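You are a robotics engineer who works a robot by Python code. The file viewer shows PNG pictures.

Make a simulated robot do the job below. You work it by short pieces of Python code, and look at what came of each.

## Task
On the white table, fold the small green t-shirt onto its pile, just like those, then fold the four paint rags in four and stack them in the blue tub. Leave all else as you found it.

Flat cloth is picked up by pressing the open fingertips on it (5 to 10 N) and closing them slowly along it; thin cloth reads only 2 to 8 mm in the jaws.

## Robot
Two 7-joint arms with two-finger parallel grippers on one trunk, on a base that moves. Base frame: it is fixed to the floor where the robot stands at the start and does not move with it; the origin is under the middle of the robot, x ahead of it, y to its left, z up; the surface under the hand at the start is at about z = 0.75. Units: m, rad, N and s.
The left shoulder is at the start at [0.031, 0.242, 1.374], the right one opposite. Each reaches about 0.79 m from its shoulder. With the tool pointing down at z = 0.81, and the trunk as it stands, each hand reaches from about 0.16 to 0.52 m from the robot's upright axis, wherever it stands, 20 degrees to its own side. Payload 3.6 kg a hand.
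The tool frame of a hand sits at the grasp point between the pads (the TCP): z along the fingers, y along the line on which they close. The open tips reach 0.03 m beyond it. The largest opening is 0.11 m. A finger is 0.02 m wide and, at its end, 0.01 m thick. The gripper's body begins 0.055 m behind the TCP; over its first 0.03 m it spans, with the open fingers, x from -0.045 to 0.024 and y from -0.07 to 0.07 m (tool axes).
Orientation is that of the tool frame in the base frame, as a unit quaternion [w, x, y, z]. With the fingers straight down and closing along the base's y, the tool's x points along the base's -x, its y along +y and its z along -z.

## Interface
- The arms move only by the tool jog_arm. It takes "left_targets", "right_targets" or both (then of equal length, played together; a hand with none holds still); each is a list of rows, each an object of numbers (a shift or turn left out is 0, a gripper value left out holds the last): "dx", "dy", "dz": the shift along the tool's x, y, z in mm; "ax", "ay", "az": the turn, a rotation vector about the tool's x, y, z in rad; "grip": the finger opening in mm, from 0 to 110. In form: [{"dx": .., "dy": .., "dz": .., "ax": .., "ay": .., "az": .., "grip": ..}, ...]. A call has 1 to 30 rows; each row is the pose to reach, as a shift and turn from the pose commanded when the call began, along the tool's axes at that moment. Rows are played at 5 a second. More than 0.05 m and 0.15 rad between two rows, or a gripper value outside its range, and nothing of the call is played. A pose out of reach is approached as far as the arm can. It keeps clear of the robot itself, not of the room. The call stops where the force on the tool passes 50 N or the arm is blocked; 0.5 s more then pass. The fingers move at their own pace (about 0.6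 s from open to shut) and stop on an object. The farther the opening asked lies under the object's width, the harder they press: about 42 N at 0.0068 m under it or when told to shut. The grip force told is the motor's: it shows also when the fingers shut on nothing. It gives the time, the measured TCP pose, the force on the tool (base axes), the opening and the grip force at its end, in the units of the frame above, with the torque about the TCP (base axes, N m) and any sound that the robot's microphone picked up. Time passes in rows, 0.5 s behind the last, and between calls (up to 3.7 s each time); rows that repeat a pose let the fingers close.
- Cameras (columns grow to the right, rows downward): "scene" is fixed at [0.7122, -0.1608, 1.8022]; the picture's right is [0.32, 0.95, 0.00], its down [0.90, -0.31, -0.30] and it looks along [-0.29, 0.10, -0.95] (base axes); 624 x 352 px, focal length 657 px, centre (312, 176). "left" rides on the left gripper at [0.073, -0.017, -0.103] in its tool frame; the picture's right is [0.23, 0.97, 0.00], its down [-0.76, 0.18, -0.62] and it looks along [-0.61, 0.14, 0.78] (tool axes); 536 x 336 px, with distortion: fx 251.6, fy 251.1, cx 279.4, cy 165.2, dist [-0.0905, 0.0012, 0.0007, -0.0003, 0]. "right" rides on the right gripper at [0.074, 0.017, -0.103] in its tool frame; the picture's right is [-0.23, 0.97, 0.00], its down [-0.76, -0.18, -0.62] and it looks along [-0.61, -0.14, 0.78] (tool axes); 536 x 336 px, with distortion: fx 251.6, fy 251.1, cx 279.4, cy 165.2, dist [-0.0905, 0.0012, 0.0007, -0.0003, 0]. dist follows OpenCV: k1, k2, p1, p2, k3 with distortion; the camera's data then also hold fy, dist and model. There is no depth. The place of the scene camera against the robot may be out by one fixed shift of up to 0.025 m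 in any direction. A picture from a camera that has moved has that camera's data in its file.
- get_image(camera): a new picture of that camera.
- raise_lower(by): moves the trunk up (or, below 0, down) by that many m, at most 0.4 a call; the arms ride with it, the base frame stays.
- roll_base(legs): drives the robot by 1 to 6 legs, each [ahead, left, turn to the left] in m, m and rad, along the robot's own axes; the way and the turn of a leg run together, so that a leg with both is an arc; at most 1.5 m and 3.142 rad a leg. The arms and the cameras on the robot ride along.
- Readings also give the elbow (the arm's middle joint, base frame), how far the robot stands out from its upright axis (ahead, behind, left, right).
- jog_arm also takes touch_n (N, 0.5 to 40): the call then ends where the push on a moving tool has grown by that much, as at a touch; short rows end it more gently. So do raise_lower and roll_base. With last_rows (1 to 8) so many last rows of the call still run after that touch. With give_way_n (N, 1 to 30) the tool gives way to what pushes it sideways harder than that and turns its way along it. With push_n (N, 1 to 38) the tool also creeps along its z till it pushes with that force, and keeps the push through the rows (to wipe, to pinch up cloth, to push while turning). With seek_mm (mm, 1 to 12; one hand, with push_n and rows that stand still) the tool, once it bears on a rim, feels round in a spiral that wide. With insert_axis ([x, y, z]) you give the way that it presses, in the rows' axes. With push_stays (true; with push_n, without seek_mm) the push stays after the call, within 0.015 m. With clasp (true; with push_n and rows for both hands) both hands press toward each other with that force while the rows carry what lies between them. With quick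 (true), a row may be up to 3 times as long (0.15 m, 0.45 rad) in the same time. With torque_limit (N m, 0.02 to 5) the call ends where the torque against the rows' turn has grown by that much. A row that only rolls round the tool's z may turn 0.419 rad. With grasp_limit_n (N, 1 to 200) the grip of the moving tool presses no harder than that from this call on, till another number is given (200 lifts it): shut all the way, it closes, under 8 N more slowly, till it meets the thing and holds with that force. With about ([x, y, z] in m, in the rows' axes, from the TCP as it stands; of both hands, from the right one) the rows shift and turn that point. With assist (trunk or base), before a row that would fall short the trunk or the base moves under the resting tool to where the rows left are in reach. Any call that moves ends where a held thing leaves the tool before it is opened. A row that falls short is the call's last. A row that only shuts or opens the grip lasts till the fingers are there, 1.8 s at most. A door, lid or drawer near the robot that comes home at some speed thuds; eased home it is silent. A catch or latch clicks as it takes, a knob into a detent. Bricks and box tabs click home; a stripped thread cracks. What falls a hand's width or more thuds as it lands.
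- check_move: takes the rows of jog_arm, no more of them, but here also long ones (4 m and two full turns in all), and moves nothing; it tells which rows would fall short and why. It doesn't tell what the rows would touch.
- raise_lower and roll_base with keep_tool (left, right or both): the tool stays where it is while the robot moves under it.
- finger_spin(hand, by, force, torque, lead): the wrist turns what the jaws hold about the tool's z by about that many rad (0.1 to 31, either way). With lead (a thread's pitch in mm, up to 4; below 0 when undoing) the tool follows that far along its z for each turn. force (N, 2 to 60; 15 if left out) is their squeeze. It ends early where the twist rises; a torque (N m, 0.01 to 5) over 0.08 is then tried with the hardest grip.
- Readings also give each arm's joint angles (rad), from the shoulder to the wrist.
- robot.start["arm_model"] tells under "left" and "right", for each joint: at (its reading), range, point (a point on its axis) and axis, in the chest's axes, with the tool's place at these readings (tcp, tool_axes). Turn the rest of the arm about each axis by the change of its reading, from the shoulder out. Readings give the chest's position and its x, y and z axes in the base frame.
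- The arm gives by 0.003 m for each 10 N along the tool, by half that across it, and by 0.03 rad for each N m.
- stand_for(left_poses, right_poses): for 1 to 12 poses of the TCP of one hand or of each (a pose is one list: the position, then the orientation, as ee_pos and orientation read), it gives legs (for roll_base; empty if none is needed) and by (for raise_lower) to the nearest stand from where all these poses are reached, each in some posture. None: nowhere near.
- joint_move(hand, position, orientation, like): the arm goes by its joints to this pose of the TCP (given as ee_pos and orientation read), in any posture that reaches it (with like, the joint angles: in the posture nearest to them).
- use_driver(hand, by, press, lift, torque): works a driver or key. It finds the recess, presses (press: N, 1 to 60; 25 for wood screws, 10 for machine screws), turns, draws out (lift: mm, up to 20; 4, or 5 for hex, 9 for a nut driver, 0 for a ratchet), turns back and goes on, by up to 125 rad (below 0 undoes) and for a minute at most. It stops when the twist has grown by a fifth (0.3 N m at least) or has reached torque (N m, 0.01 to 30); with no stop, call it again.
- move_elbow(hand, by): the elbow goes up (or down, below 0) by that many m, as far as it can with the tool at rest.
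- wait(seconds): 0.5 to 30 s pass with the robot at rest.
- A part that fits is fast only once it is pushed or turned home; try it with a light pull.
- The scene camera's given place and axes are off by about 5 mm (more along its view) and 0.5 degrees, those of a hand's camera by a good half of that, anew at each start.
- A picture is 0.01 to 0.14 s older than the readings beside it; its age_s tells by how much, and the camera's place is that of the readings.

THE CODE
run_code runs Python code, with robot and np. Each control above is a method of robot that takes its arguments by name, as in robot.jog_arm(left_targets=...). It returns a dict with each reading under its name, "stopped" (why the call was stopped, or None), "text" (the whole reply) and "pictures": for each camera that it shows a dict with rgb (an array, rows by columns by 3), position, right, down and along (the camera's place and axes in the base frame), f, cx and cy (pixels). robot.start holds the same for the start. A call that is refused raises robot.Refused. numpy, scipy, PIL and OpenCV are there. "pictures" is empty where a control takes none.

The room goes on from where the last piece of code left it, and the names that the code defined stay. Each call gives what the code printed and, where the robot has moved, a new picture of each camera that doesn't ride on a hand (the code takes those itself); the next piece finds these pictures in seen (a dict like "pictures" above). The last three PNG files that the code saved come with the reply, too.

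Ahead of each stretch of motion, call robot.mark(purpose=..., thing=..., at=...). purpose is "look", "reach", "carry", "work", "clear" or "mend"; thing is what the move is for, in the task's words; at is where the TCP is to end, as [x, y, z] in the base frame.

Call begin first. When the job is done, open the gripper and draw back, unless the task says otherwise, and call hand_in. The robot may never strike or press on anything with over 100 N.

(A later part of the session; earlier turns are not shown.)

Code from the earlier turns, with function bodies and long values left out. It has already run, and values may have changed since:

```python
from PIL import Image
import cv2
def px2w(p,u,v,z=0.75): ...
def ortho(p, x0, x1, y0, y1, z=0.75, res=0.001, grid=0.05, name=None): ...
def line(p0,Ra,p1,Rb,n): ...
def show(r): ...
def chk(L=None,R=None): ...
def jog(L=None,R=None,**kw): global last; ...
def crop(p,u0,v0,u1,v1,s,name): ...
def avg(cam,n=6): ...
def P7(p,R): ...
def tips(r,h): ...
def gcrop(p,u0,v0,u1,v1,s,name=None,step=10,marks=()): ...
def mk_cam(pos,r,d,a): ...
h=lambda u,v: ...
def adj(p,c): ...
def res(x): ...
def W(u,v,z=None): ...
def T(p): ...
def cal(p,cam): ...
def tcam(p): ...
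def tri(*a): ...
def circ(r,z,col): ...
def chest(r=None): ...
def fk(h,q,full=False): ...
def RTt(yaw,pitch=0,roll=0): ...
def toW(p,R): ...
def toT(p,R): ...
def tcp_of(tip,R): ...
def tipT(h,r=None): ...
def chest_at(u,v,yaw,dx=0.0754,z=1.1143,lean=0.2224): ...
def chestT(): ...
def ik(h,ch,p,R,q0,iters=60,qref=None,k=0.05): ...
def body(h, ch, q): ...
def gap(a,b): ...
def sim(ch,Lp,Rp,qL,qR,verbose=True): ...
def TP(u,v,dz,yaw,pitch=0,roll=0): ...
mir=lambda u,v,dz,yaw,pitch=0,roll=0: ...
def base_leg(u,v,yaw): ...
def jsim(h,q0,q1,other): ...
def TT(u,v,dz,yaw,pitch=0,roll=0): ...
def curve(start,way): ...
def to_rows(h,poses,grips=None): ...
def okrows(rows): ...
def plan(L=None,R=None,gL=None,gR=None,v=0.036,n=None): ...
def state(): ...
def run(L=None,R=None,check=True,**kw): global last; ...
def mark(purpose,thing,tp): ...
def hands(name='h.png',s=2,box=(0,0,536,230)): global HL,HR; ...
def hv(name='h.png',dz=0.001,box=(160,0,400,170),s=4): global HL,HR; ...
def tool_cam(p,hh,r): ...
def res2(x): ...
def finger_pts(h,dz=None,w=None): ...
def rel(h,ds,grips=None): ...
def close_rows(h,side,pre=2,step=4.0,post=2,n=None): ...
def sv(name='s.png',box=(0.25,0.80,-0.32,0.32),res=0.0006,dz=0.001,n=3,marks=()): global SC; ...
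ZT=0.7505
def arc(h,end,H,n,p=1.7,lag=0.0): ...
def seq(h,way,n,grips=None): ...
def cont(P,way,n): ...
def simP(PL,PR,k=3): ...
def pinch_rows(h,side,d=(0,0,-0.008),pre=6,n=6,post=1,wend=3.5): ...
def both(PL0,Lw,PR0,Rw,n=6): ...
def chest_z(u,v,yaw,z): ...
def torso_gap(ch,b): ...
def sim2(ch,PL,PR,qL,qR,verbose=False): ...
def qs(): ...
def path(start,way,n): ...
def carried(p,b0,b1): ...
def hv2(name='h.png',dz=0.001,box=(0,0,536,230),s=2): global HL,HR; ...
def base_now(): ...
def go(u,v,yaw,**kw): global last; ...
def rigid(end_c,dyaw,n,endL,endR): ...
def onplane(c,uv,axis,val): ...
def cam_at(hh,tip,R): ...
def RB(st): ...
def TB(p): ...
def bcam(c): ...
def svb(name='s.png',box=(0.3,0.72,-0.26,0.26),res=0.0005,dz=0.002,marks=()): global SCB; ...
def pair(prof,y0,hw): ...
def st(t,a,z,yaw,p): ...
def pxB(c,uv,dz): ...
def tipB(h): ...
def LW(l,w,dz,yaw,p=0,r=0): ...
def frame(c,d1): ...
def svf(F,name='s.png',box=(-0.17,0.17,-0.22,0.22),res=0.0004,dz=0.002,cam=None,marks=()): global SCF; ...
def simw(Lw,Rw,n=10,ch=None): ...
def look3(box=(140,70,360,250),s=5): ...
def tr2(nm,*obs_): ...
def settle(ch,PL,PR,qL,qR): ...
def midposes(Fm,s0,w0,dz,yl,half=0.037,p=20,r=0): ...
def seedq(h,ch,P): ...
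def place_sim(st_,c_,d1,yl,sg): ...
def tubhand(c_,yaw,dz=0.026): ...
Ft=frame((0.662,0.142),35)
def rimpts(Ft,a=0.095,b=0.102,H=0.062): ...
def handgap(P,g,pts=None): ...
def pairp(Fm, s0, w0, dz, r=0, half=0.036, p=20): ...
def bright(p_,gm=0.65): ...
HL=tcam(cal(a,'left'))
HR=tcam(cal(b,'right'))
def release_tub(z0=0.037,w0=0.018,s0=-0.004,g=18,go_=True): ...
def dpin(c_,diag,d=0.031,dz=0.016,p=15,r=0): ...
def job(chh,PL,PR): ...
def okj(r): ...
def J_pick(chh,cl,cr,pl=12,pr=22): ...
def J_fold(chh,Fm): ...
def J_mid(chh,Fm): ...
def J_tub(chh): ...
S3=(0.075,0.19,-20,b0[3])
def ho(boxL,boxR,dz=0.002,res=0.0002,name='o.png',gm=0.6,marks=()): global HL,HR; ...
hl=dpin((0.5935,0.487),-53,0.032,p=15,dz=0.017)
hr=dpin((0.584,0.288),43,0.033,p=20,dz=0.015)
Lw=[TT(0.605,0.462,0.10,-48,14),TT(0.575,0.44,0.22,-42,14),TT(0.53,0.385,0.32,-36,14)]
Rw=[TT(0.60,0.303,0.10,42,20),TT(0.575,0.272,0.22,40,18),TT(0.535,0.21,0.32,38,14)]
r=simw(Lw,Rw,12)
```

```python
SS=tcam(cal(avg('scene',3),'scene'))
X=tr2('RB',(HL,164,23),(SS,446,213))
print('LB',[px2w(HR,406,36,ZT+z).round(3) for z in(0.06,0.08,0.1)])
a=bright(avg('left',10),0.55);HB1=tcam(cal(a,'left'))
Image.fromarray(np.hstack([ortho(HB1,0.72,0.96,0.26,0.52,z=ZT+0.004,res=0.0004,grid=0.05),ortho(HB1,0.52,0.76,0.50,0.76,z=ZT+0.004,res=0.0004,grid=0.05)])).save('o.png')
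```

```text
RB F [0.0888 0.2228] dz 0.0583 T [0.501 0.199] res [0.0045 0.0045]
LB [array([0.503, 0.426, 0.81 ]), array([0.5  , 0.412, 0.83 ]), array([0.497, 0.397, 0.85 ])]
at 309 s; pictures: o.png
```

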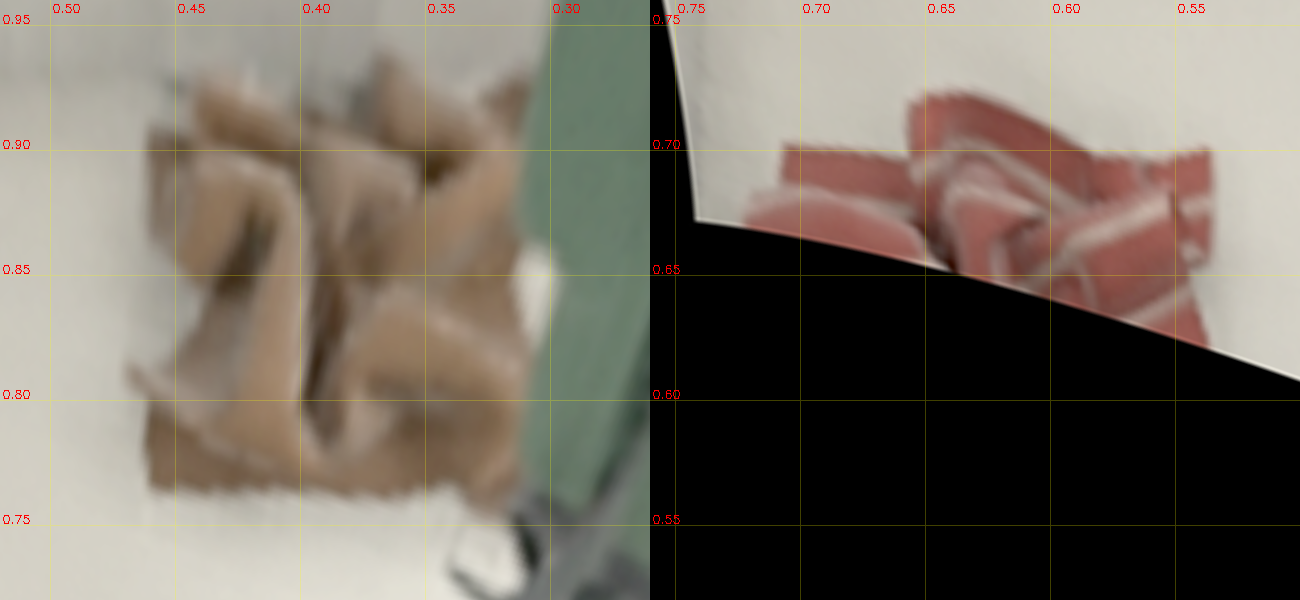

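```python
F=frame((0.505,-0.045),25)
b0=base_now()
el_=F(-0.10,0.096,0.335,-38,8);er_=F(-0.10,-0.096,0.335,38,8)
pl=carried(el_,S3,b0);pr=carried(er_,S3,b0)
Lw=[TT(0.47,0.28,0.338,-15,10),pl];Rw=[TT(0.525,0.10,0.338,58,11),pr]
r=simw(Lw,Rw,10);print(r)
if r[0]['e']<0.002 and r[0]['tg']>0.01:
    mark('carry','gray paint rag',el_)
    run(*plan(Lw,Rw,v=0.036));go(*S3[:3]);hv2(dz=None,box=(0,0,536,200));Image.fromarray(gcrop(bright(avg('scene',3)),120,40,400,260,4,step=25)).save('a.png')
```

```text
({'e': 0.0, 'gap': 0.072, 'vmax': 0.704, 'tg': 0.061, 'zmin': 1.052, 'lim': 0.112, 'umax': 0.631}, [0.177, 0.18, 0.182, 0.184, 0.184, 0.184, 0.185, 0.187, 0.19, 0.192])
t=311.0 stop None []
  left tip [0.4166 0.1164 1.085 ] dz 0.3345 F [ 0.5 -0.  -0.2] w 2.2 q [ 2.54 -0.02 -1.6   1.73  2.71 -1.76  2.37] elb [0.38 0.4  1.32]
  right tip [ 0.5582 -0.012   1.0851] dz 0.3346 F [ 0.1 -0.1 -0.2] w 1.9 q [ 2.06  0.83 -1.31  1.78  2.8  -2.35  0.48] elb [ 0.41 -0.26  1.18]
leg [ 0.007  0.016 -0.4  ] stop None base [  0.079   0.189 -19.89    1.118]
  left tip [3.7510e-01 2.0000e-04 1.0854e+00] dz 0.3349 F [ 0.7 -0.2  0.1] w 2.2 q [ 2.54 -0.02 -1.6   1.73  2.71 -1.76  2.38] elb [0.45 0.27 1.32]
  right tip [ 0.4556 -0.1728  1.086 ] dz 0.3355 F [-0.1 -0.  -0.2] w 1.9 q [ 2.06  0.83 -1.31  1.78  2.8  -2.35  0.48] elb [ 0.22 -0.34  1.18]
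at 313 s; pictures: scene, h.png, a.png
```

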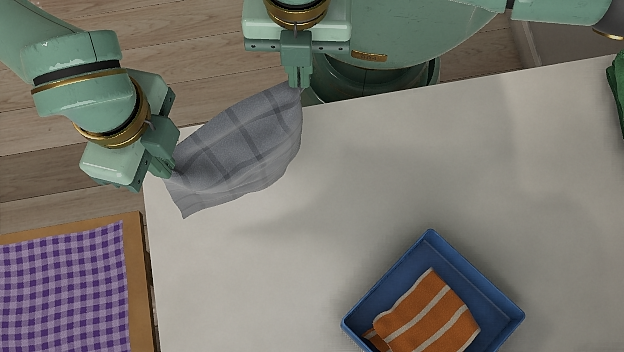

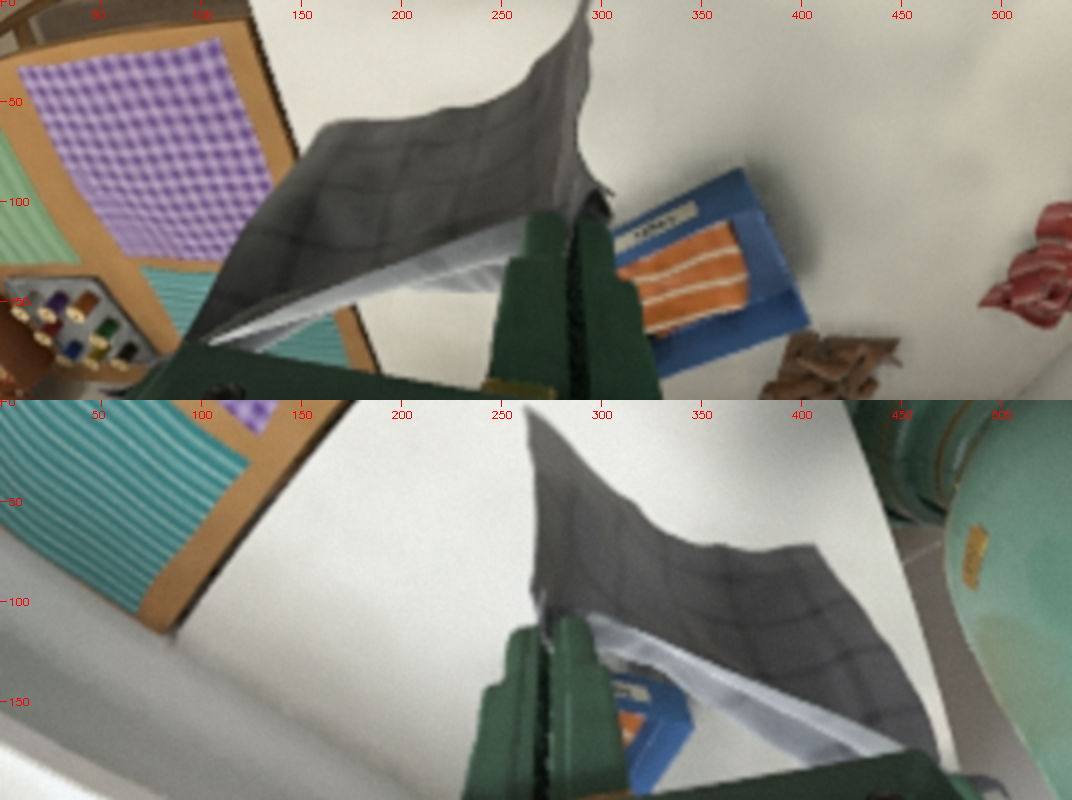

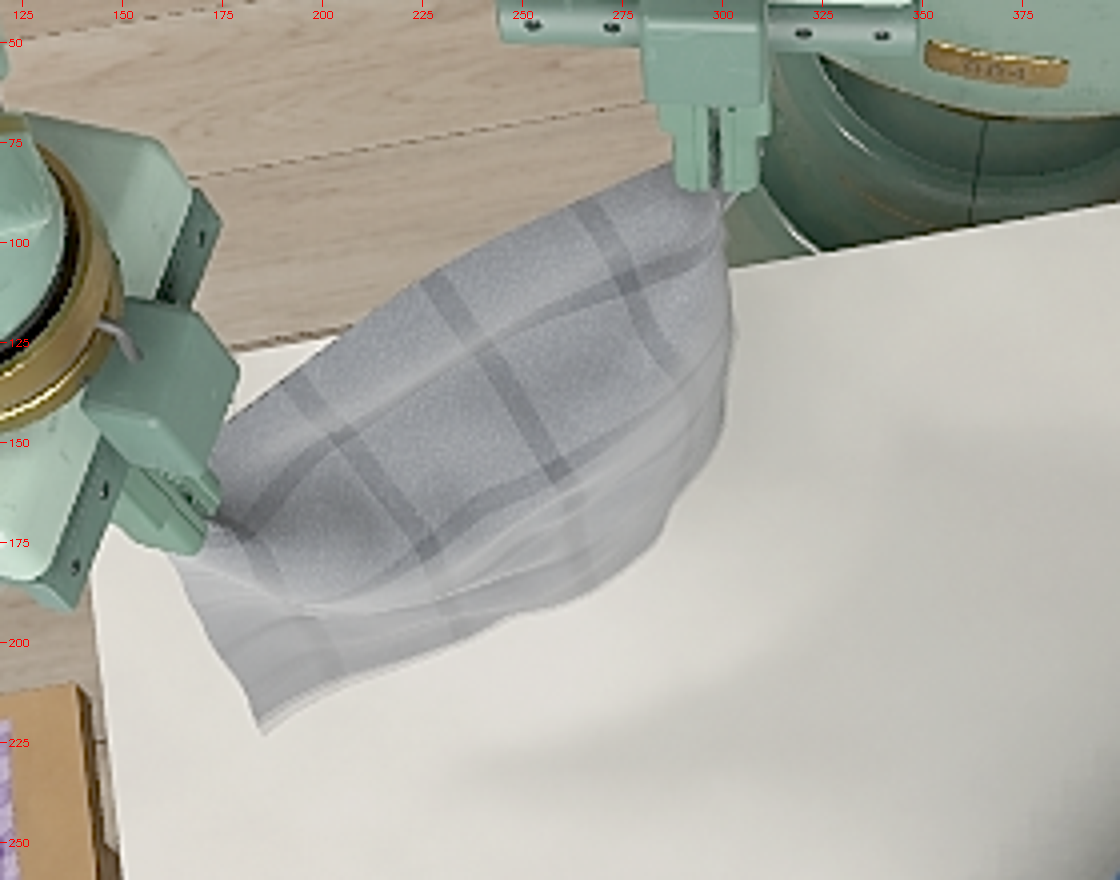

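```python
SS=tcam(cal(avg('scene',3),'scene'))
tr2('RB',(HL,161,62),(HR,262,3),(SS,184,221));tr2('LB',(HL,289,-3),(HR,407,72));hv2(dz=None,box=(100,0,460,120),s=3)
```

```text
RB F [-0.1107 -0.1127] dz 0.0859 T [ 0.452 -0.194] res [0.0043 0.0058 0.004 ]
LB F [-0.1186  0.1093] dz 0.1211 T [0.351 0.004] res [0.0014 0.0014]
at 316 s; pictures: h.png
```

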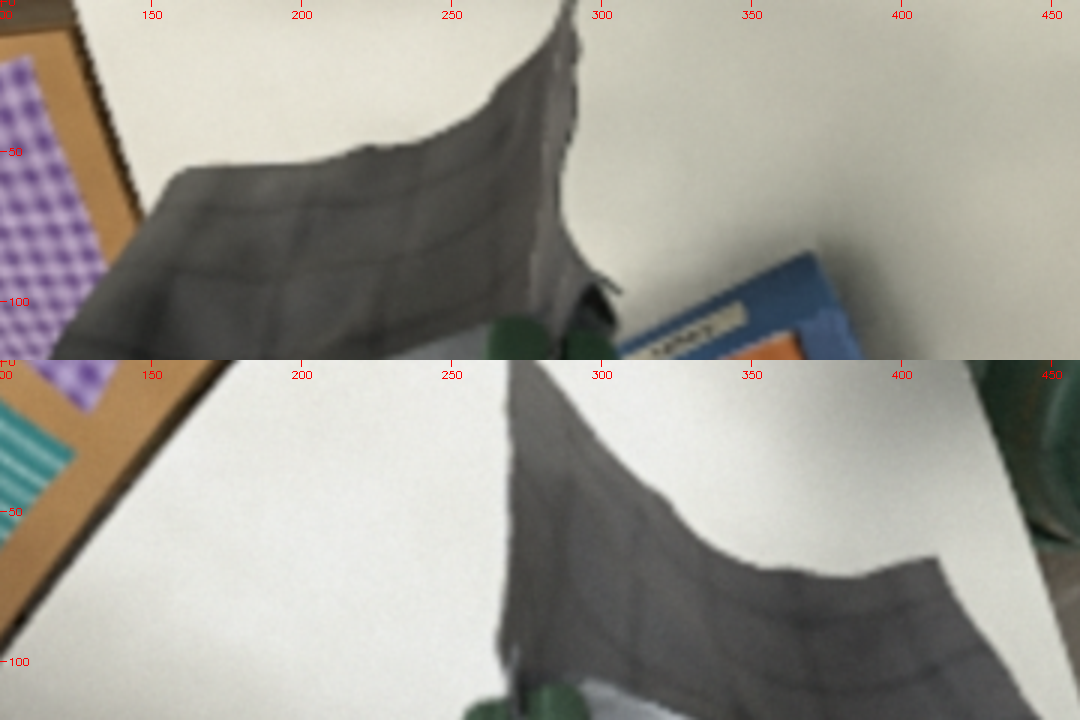

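```python
def laydown(prof,hw,p=8,v=0.03,thing='paint rag',wc=0.0,yl=-38,yr=38):
    Lw=[F(s,wc+hw,z,yl,p) for s,z in prof];Rw=[F(s,wc-hw,z-0.003,yr,p) for s,z in prof]
    r=simw(Lw,Rw,14)[0];print(r)
    if r['e']<0.002 and r['tg']>0.005:
        mark('work',thing,Lw[-1]);return run(*plan(Lw,Rw,v=v))
laydown([(-0.13,0.28),(-0.12,0.245),(-0.072,0.22),(-0.01,0.175),(0.042,0.132)],0.099,thing='gray paint rag')
svf(F,cam=tcam(cal(bright(avg('scene',3)),'scene')),box=(-0.15,0.15,-0.2,0.22)); hv2(dz=None,box=(0,0,536,200))
```

```text
{'e': 0.0, 'gap': 0.079, 'vmax': 0.446, 'tg': 0.02, 'zmin': 1.047, 'lim': 0.142, 'umax': 0.649}
t=319.1 stop None []
  left tip [0.501  0.0625 0.8825] dz 0.1320 F [ 0.8 -0.6 -0.1] w 2.2 q [ 2.1   0.25 -1.93  1.95  2.03 -1.46  2.21] elb [0.55 0.33 1.2 ]
  right tip [ 0.584  -0.116   0.8785] dz 0.1280 F [-0.6  0.6 -0.2] w 1.9 q [ 1.53  0.45 -1.22  1.44  2.05 -2.03  0.15] elb [ 0.32 -0.27  1.05]
at 319 s; pictures: scene, s.png, h.png
```

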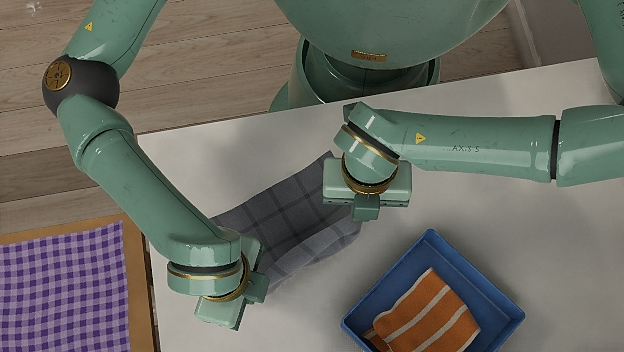

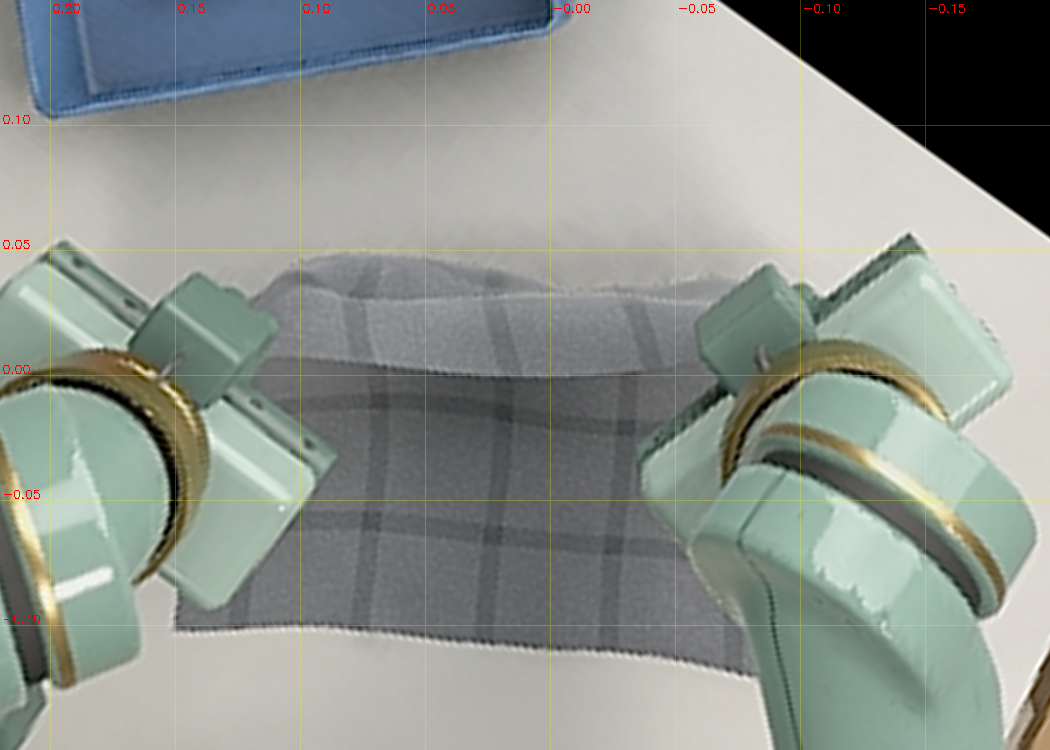

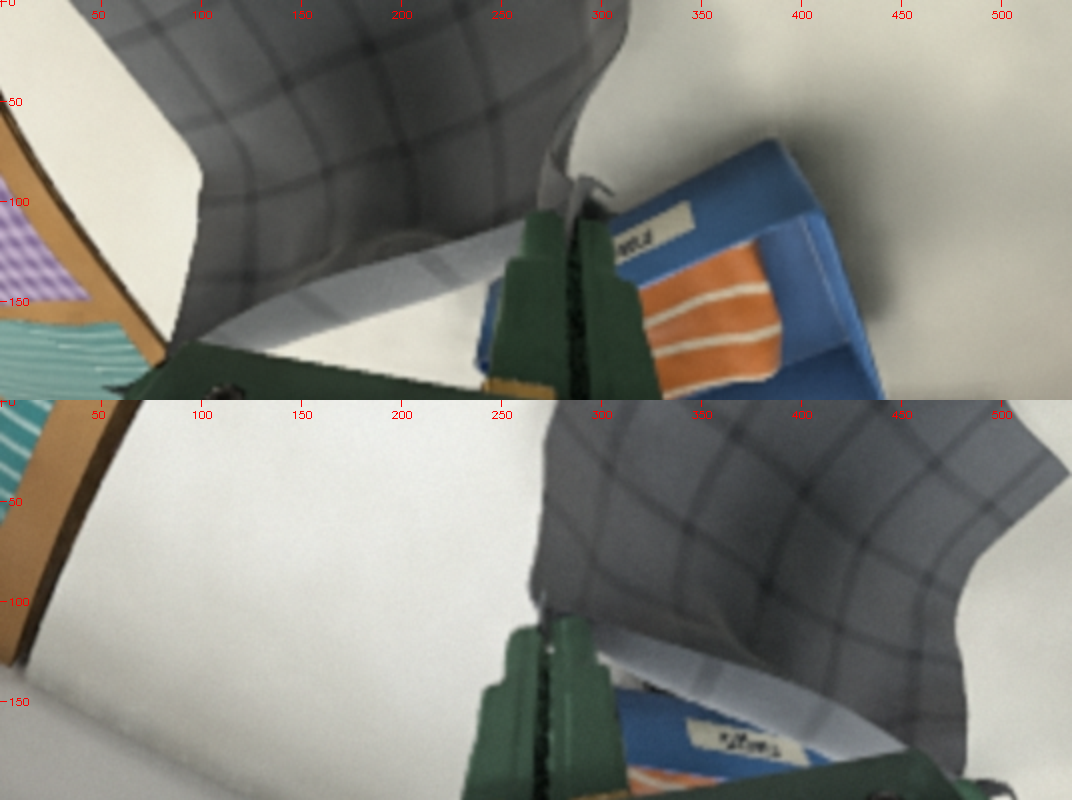

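```python
F0=F;F=frame(F0(0,0.0105,0)[0][:2],20.2)
laydown([(0.027,0.10),(-0.02,0.07),(-0.068,0.036)],0.10,v=0.026,thing='gray paint rag',yl=-42,yr=42)
svf(F,cam=tcam(cal(bright(avg('scene',3)),'scene')),box=(-0.17,0.08,-0.2,0.2)); hv2(dz=0.002,box=(60,0,476,180))
```

```text
{'e': 0.0, 'gap': 0.085, 'vmax': 0.445, 'tg': 0.071, 'zmin': 0.934, 'lim': 0.391, 'umax': 0.644}
t=321.0 stop None []
  left tip [0.4033 0.0336 0.7865] dz 0.0360 F [ 1.9 -3.6 -0.3] w 2.2 q [ 1.88 -0.01 -2.01  1.99  1.73 -1.41  2.42] elb [0.53 0.25 1.13]
  right tip [ 0.4715 -0.1524  0.783 ] dz 0.0325 F [-1.3  3.4  0. ] w 1.9 q [ 1.22  0.8  -1.2   1.87  1.82 -1.82  0.13] elb [ 0.21 -0.33  0.99]
at 321 s; pictures: scene, s.png, h.png
```

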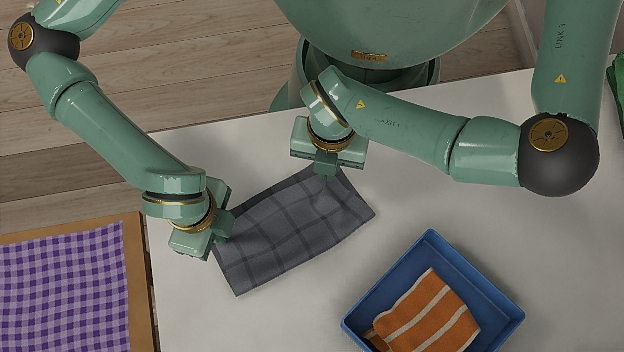

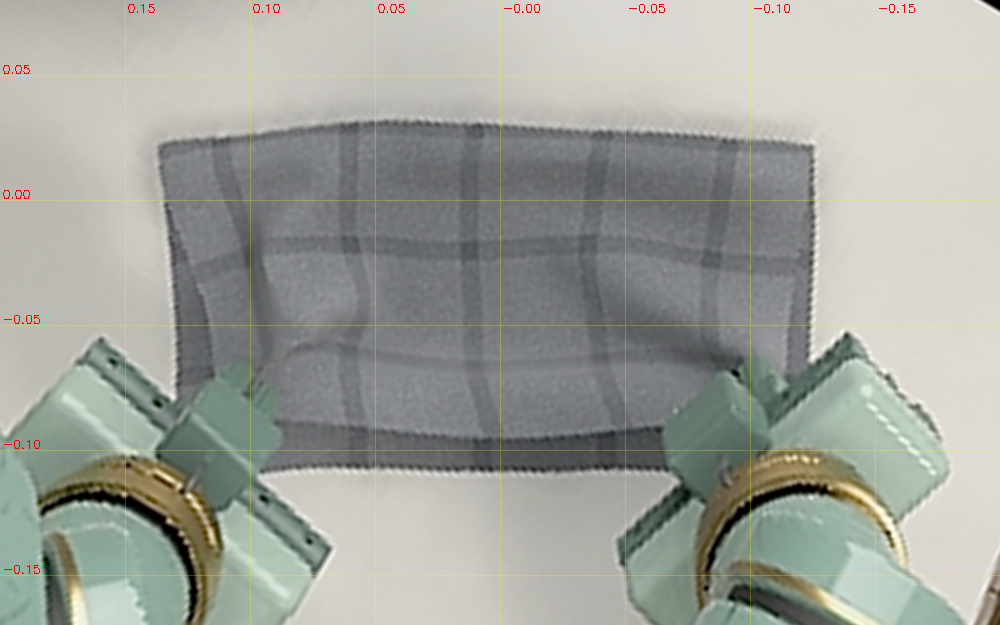

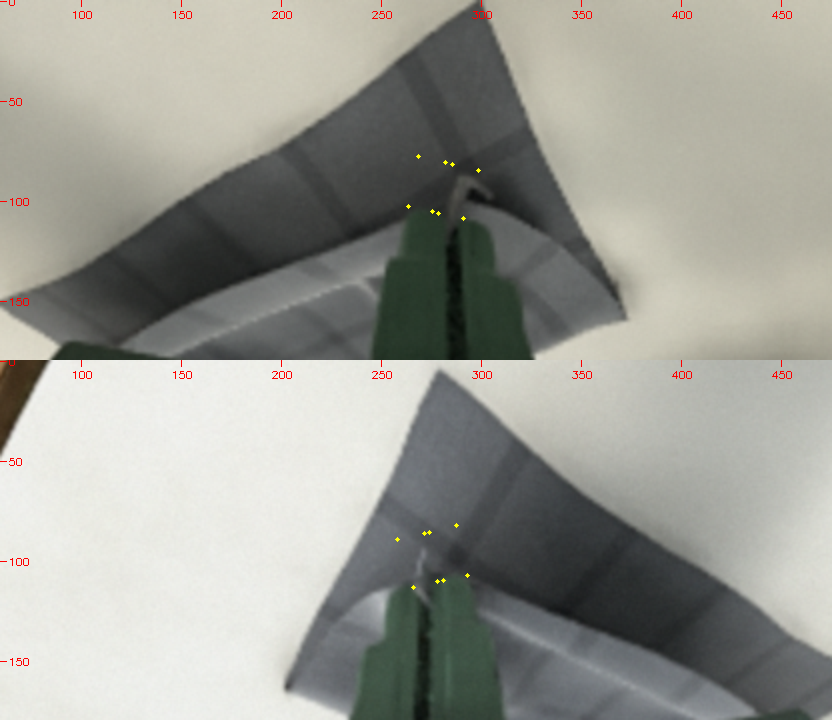

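```python
cl=F.inv(px2w(HL,299,0,ZT+0.002));cr=F.inv(px2w(HR,279,4,ZT+0.002));print(cl,cr)
def land(cl,cr,sp,d=0.022,yl=-43,yr=43,thing='paint rag',zl=0.008,zr=0.005):
    wc=(cl[1]+cr[1])/2;sl,sr=cl[0]+d,cr[0]+d
    fl=lambda ds,dw,z:F(sl+ds,wc+sp/2+dw,z,yl,10);fr=lambda ds,dw,z:F(sr+ds,wc-sp/2-dw,z,yr,10)
    PL=path(tipT('left'),[fl(0.004,0,0.019),fl(0,0,zl)],3);PR=path(tipT('right'),[fr(0.004,0,0.016),fr(0,0,zr)],3);G=[None]*3
    for ds,dw,z,g in((0,0,0,12),(0,0.002,0,22),(-0.001,0.004,0.001,32),(-0.002,0.006,0.012,32),(-0.002,0.008,0.04,36),(0.0,0.008,0.075,45)):
        PL.append(fl(ds,dw,zl+z));PR.append(fr(ds,dw,zr+z));G.append(g)
    mark('work',thing,PL[2]);return run(to_rows('left',PL,G),to_rows('right',PR,G))
land(cl,cr,0.198,thing='gray paint rag')
svf(F,cam=tcam(cal(bright(avg('scene',3)),'scene')),box=(-0.17,0.08,-0.2,0.2)); hv2(dz=None,box=(60,0,476,180))
```

```text
[-0.11367191  0.13539341] [-0.11987815 -0.12646171]
t=329.0 stop None []
  left tip [0.3758 0.0389 0.8335] dz 0.0830 F [ 0.8 -0.1  0.1] w 44.8 q [ 2.22 -0.14 -2.06  2.1   1.85 -1.16  2.45] elb [0.49 0.22 1.23]
  right tip [ 0.4451 -0.1669  0.831 ] dz 0.0805 F [ 0.1 -0.1 -0.1] w 44.8 q [ 1.29  0.93 -1.16  2.02  1.96 -1.85  0.14] elb [ 0.18 -0.35  1.02]
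at 329 s; pictures: scene, s.png, h.png
```

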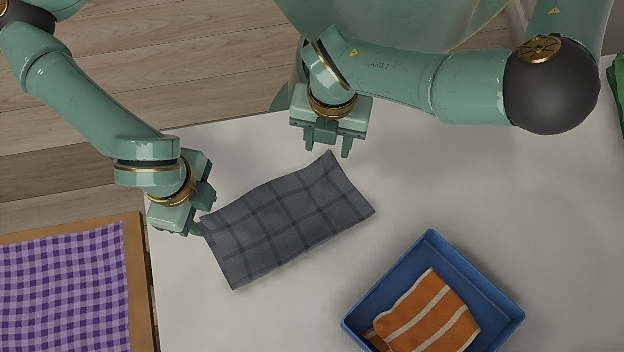

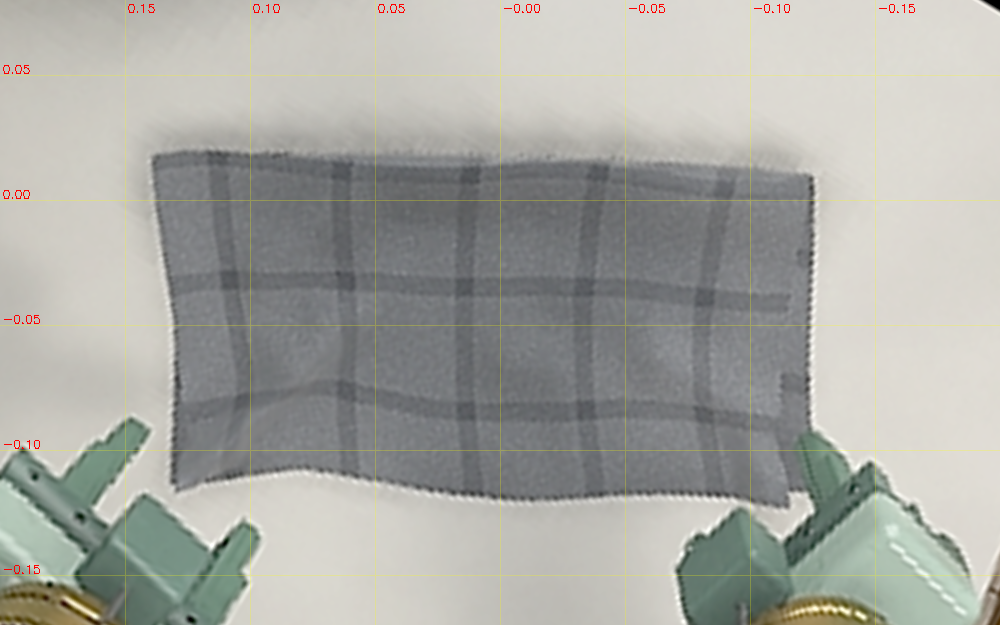

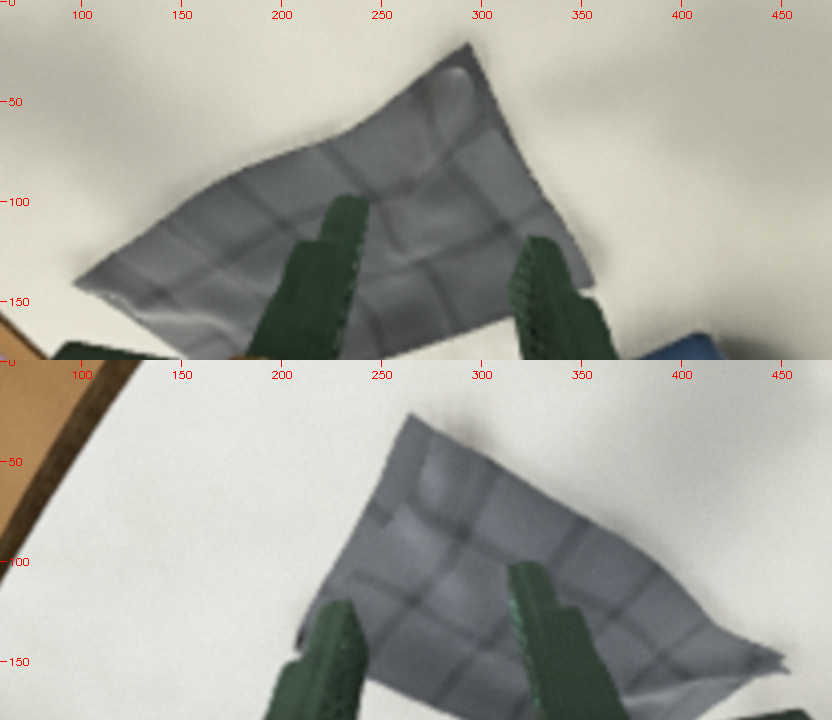

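```python
HALF,PIT=0.042,18
def midpinch(s0,wl,wr,thing,g=68):
    hl=pairp(F,s0,wl,0.024,0,HALF,PIT)[0];hr=pairp(F,s0,wr,0.021,0,HALF,PIT)[1]
    ul=(hl[0]+np.r_[F.e1*0.012+F.e2*0.025,0.04],hl[1]);ur=(hr[0]+np.r_[-F.e1*0.008-F.e2*0.025,0.035],hr[1])
    r=simw([ul,hl],[ur,hr],12)[0];print(r)
    if r['e']>0.002 or r['gap']<0.018: return
    mark('reach',thing,hl)
    if run(*plan([ul,hl],[ur,hr],gL=g,gR=g,v=0.03)) is None: return
    hv2('a.png',dz=0.003,box=(60,0,476,180))
    run(pinch_rows('left',0,(0,0,-0.015),n=11),pinch_rows('right',0,(0,0,-0.015),n=11),push_n=10)
    svf(F,cam=tcam(cal(bright(avg('scene',3)),'scene')),box=(-0.15,0.06,-0.17,0.17),res=0.0003);hv2(dz=None,box=(100,0,450,190),s=3)
midpinch(-0.051,0.008,0.004,'gray paint rag')
```

```text
{'e': 0.0, 'gap': 0.031, 'vmax': 0.445, 'tg': 0.054, 'zmin': 0.906, 'lim': 0.158, 'umax': 0.613}
t=331.8 stop None []
  left tip [ 0.4893 -0.0315  0.7742] dz 0.0237 F [ 0.7  0.  -0.1] w 67.8 q [ 1.81 -0.   -2.05  1.3   2.4  -1.2   2.13] elb [0.53 0.25 1.11]
  right tip [ 0.4107 -0.0629  0.7724] dz 0.0219 F [-0.1 -0.1  0. ] w 67.8 q [ 1.09  0.82 -1.33  2.33  1.36 -1.73  1.25] elb [ 0.19 -0.33  0.97]
t=340.7 stop None []
  left tip [ 0.486  -0.0334  0.7548] dz 0.0043 F [ 1.  -0.8 10.2] w 8.3 q [ 1.76 -0.01 -2.05  1.28  2.36 -1.17  2.11] elb [0.53 0.25 1.09]
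  right tip [ 0.414  -0.0615  0.7522] dz 0.0017 F [ 0.2  0.4 10.3] w 6.1 q [ 1.04  0.81 -1.33  2.28  1.28 -1.66  1.19] elb [ 0.18 -0.32  0.96]
at 341 s; pictures: scene, a.png, s.png, h.png
```

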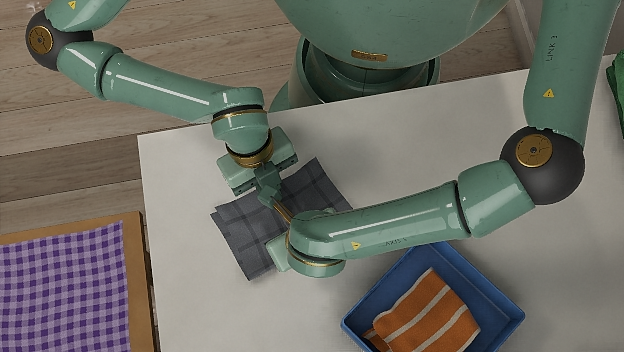

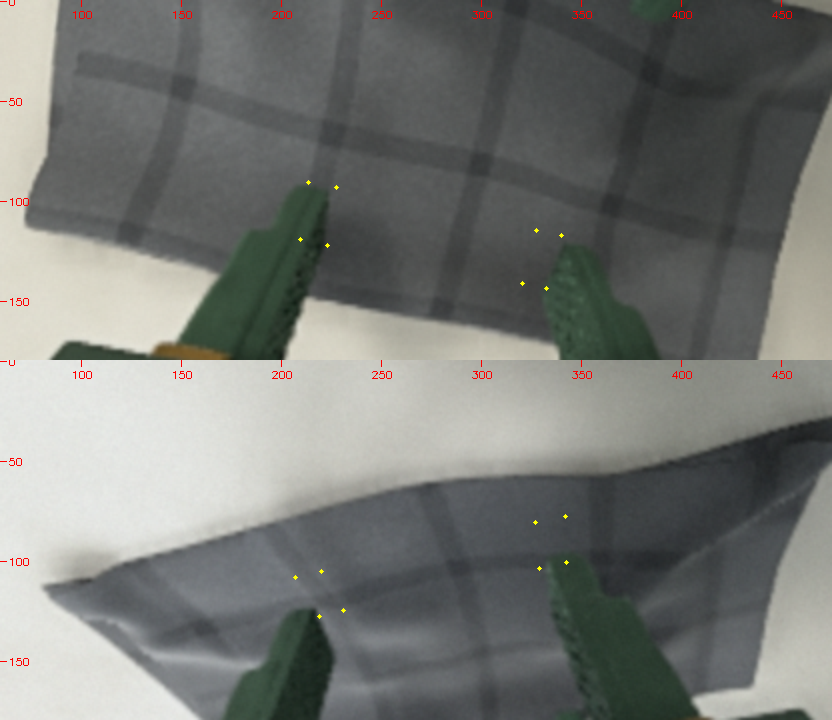

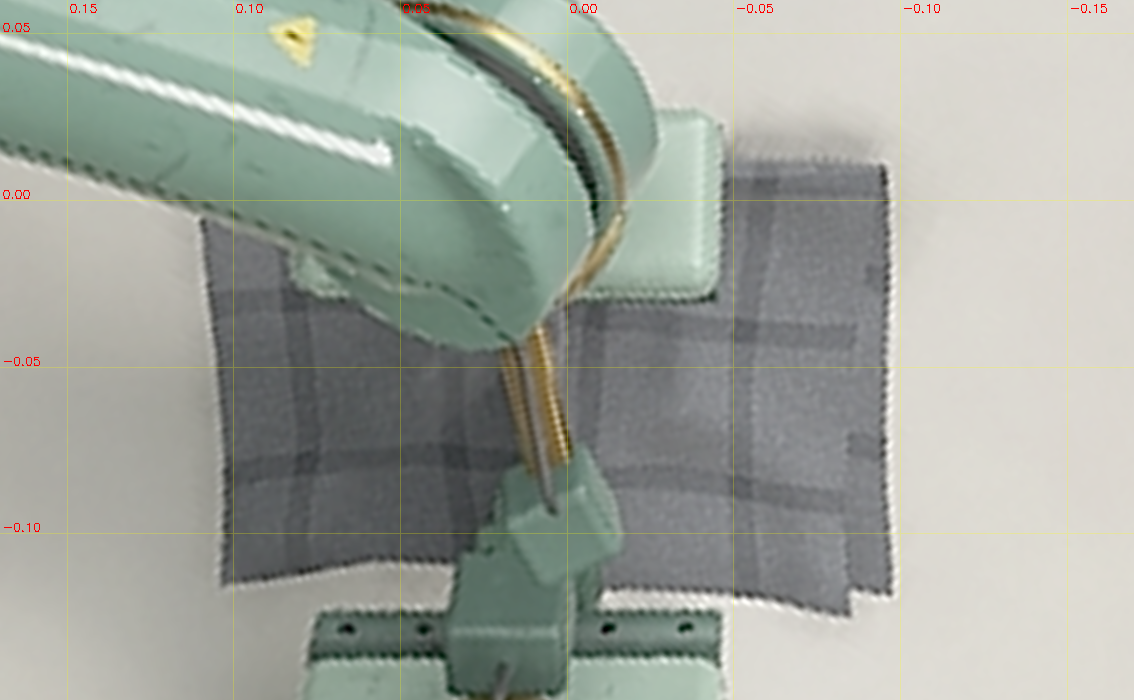

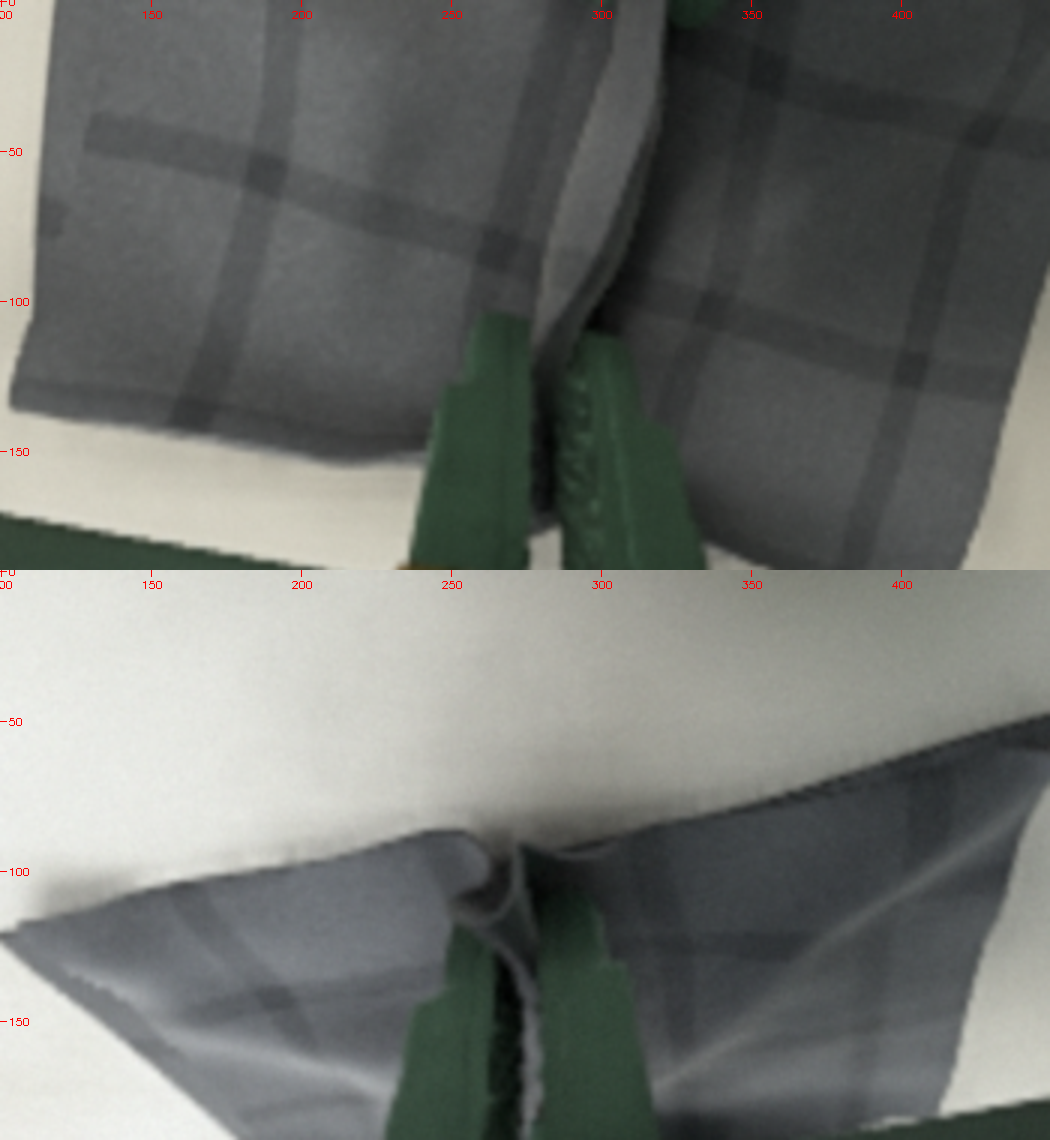

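```python
def pp(Fm,s,w,z,r=0): return pairp(Fm,s,w,z,r,HALF-0.002,PIT)
def carry_tub(s0,w0,thing):
    PP=[pp(F,s0,w0,0.07),pp(F,s0+0.005,w0,0.15),pp(Ft,-0.12,-0.115,0.18,-8),pp(Ft,-0.02,-0.14,0.172,-20),pp(Ft,0,-0.14,0.145,-24)]
    Lw=[a for a,b in PP];Rw=[b for a,b in PP]
    r=simw(Lw,Rw,20)[0];print(r)
    if r['e']>0.003: return
    mark('carry',thing,Lw[-1])
    run(*plan(Lw,Rw,v=0.027))
    b=bright(avg('right',4));a=bright(avg('left',4))
    Image.fromarray(np.hstack([gcrop(b,200,0,370,170,4,step=20),gcrop(a,220,0,390,170,4,step=20)])).save('b.png')
carry_tub(-0.051,0.006,'gray paint rag')
```

```text
{'e': 0.0, 'gap': 0.026, 'vmax': 0.446, 'tg': 0.115, 'zmin': 0.903, 'lim': 0.096, 'umax': 0.834}
t=345.3 stop None []
  left tip [0.7754 0.051  0.8901] dz 0.1396 F [0.5 0.2 0.1] w 3.2 q [ 1.76  0.31 -1.63  0.76  2.4  -1.38  1.64] elb [0.56 0.35 1.1 ]
  right tip [0.7109 0.0039 0.8881] dz 0.1376 F [ 0.  -0.2 -0.1] w 3.8 q [ 1.53 -0.01 -1.27  1.17  1.33 -1.78  0.62] elb [ 0.38 -0.14  1.04]
at 345 s; pictures: scene, b.png
```

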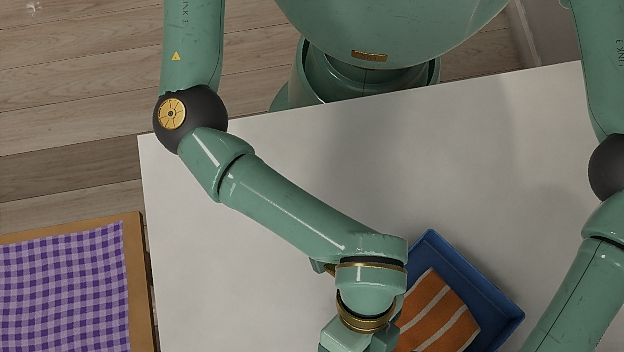

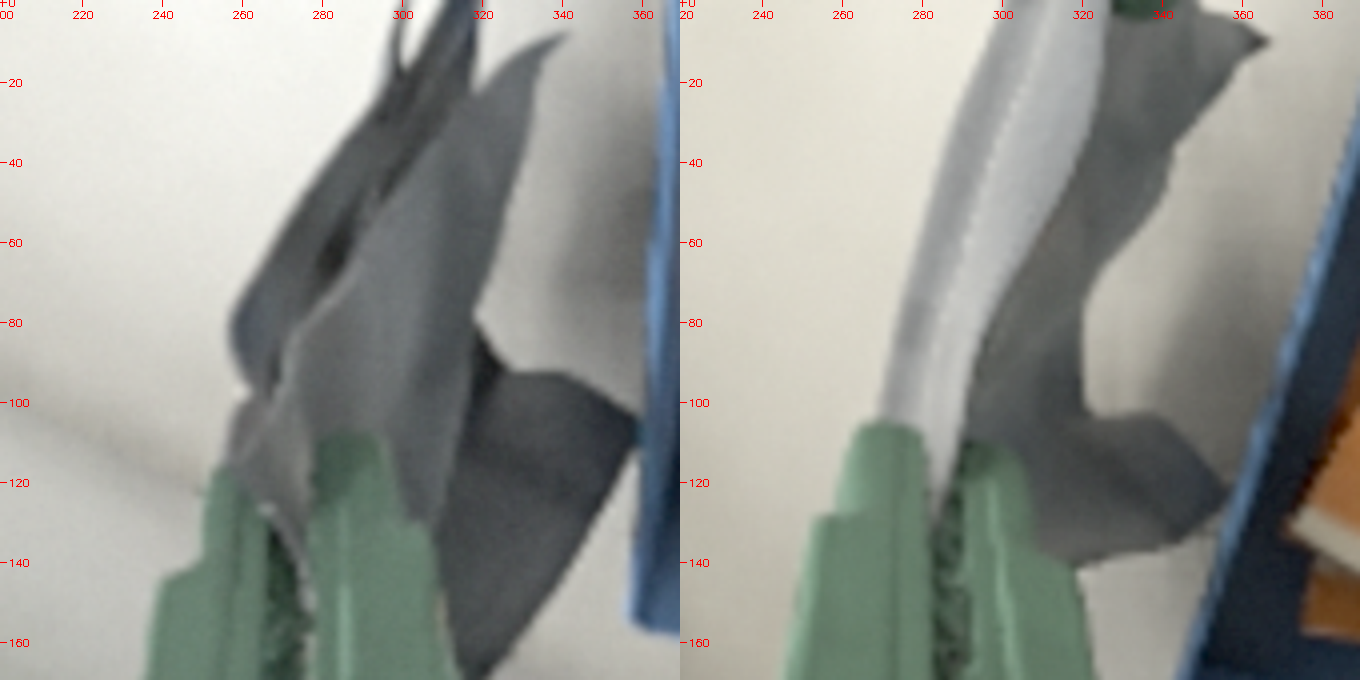

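```python
def draw_in(zend,wend,thing,s0=0.0):
    prof=[(-0.125,0.115,24),(-0.085,0.09,23),(-0.04,max(0.066,zend+0.018),22),(wend-0.018,zend+0.006,22),(wend,zend,22)]
    PP=[pp(Ft,s0,w,z,-r_) for w,z,r_ in prof]
    Lw=[a for a,b in PP];Rw=[b for a,b in PP]
    r=simw(Lw,Rw,16)[0];g_=min(handgap(p_,6) for p_ in path(tipT('left'),Lw,30)+path(tipT('right'),Rw,30));print(r,g_)
    if r['e']<0.003 and g_>0.005:
        mark('carry',thing,Lw[-1])
        run(*plan(Lw,Rw,v=0.02)); seetub()
def seetub():
    global HL,HR
    b=bright(avg('right',4));a=bright(avg('left',4));HL=tcam(cal(a,'left'));HR=tcam(cal(b,'right'))
    Image.fromarray(np.vstack([gcrop(a,100,0,450,190,3,step=50),gcrop(b,100,0,450,190,3,step=50)])).save('h.png')
    svf(Ft,cam=tcam(cal(bright(avg('scene',3)),'scene')),box=(-0.12,0.12,-0.13,0.15),res=0.0004,dz=0.015)
draw_in(0.042,0.02,'gray paint rag')
```

```text
{'e': 0.0, 'gap': 0.026, 'vmax': 0.57, 'tg': 0.088, 'zmin': 0.929, 'lim': 0.245, 'umax': 0.833} 0.02
t=348.6 stop None []
  left tip [0.6829 0.1818 0.7934] dz 0.0429 F [-1.  -0.8  0. ] w 3.2 q [ 1.67  0.84 -1.8   1.54  2.13 -1.02  1.71] elb [0.54 0.51 1.08]
  right tip [0.6182 0.1353 0.7923] dz 0.0418 F [ 1.8  0.6 -0.3] w 3.8 q [ 1.31 -0.17 -1.45  1.35  1.18 -1.88  1.03] elb [ 0.37 -0.09  0.98]
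at 349 s; pictures: scene, h.png, s.png
```

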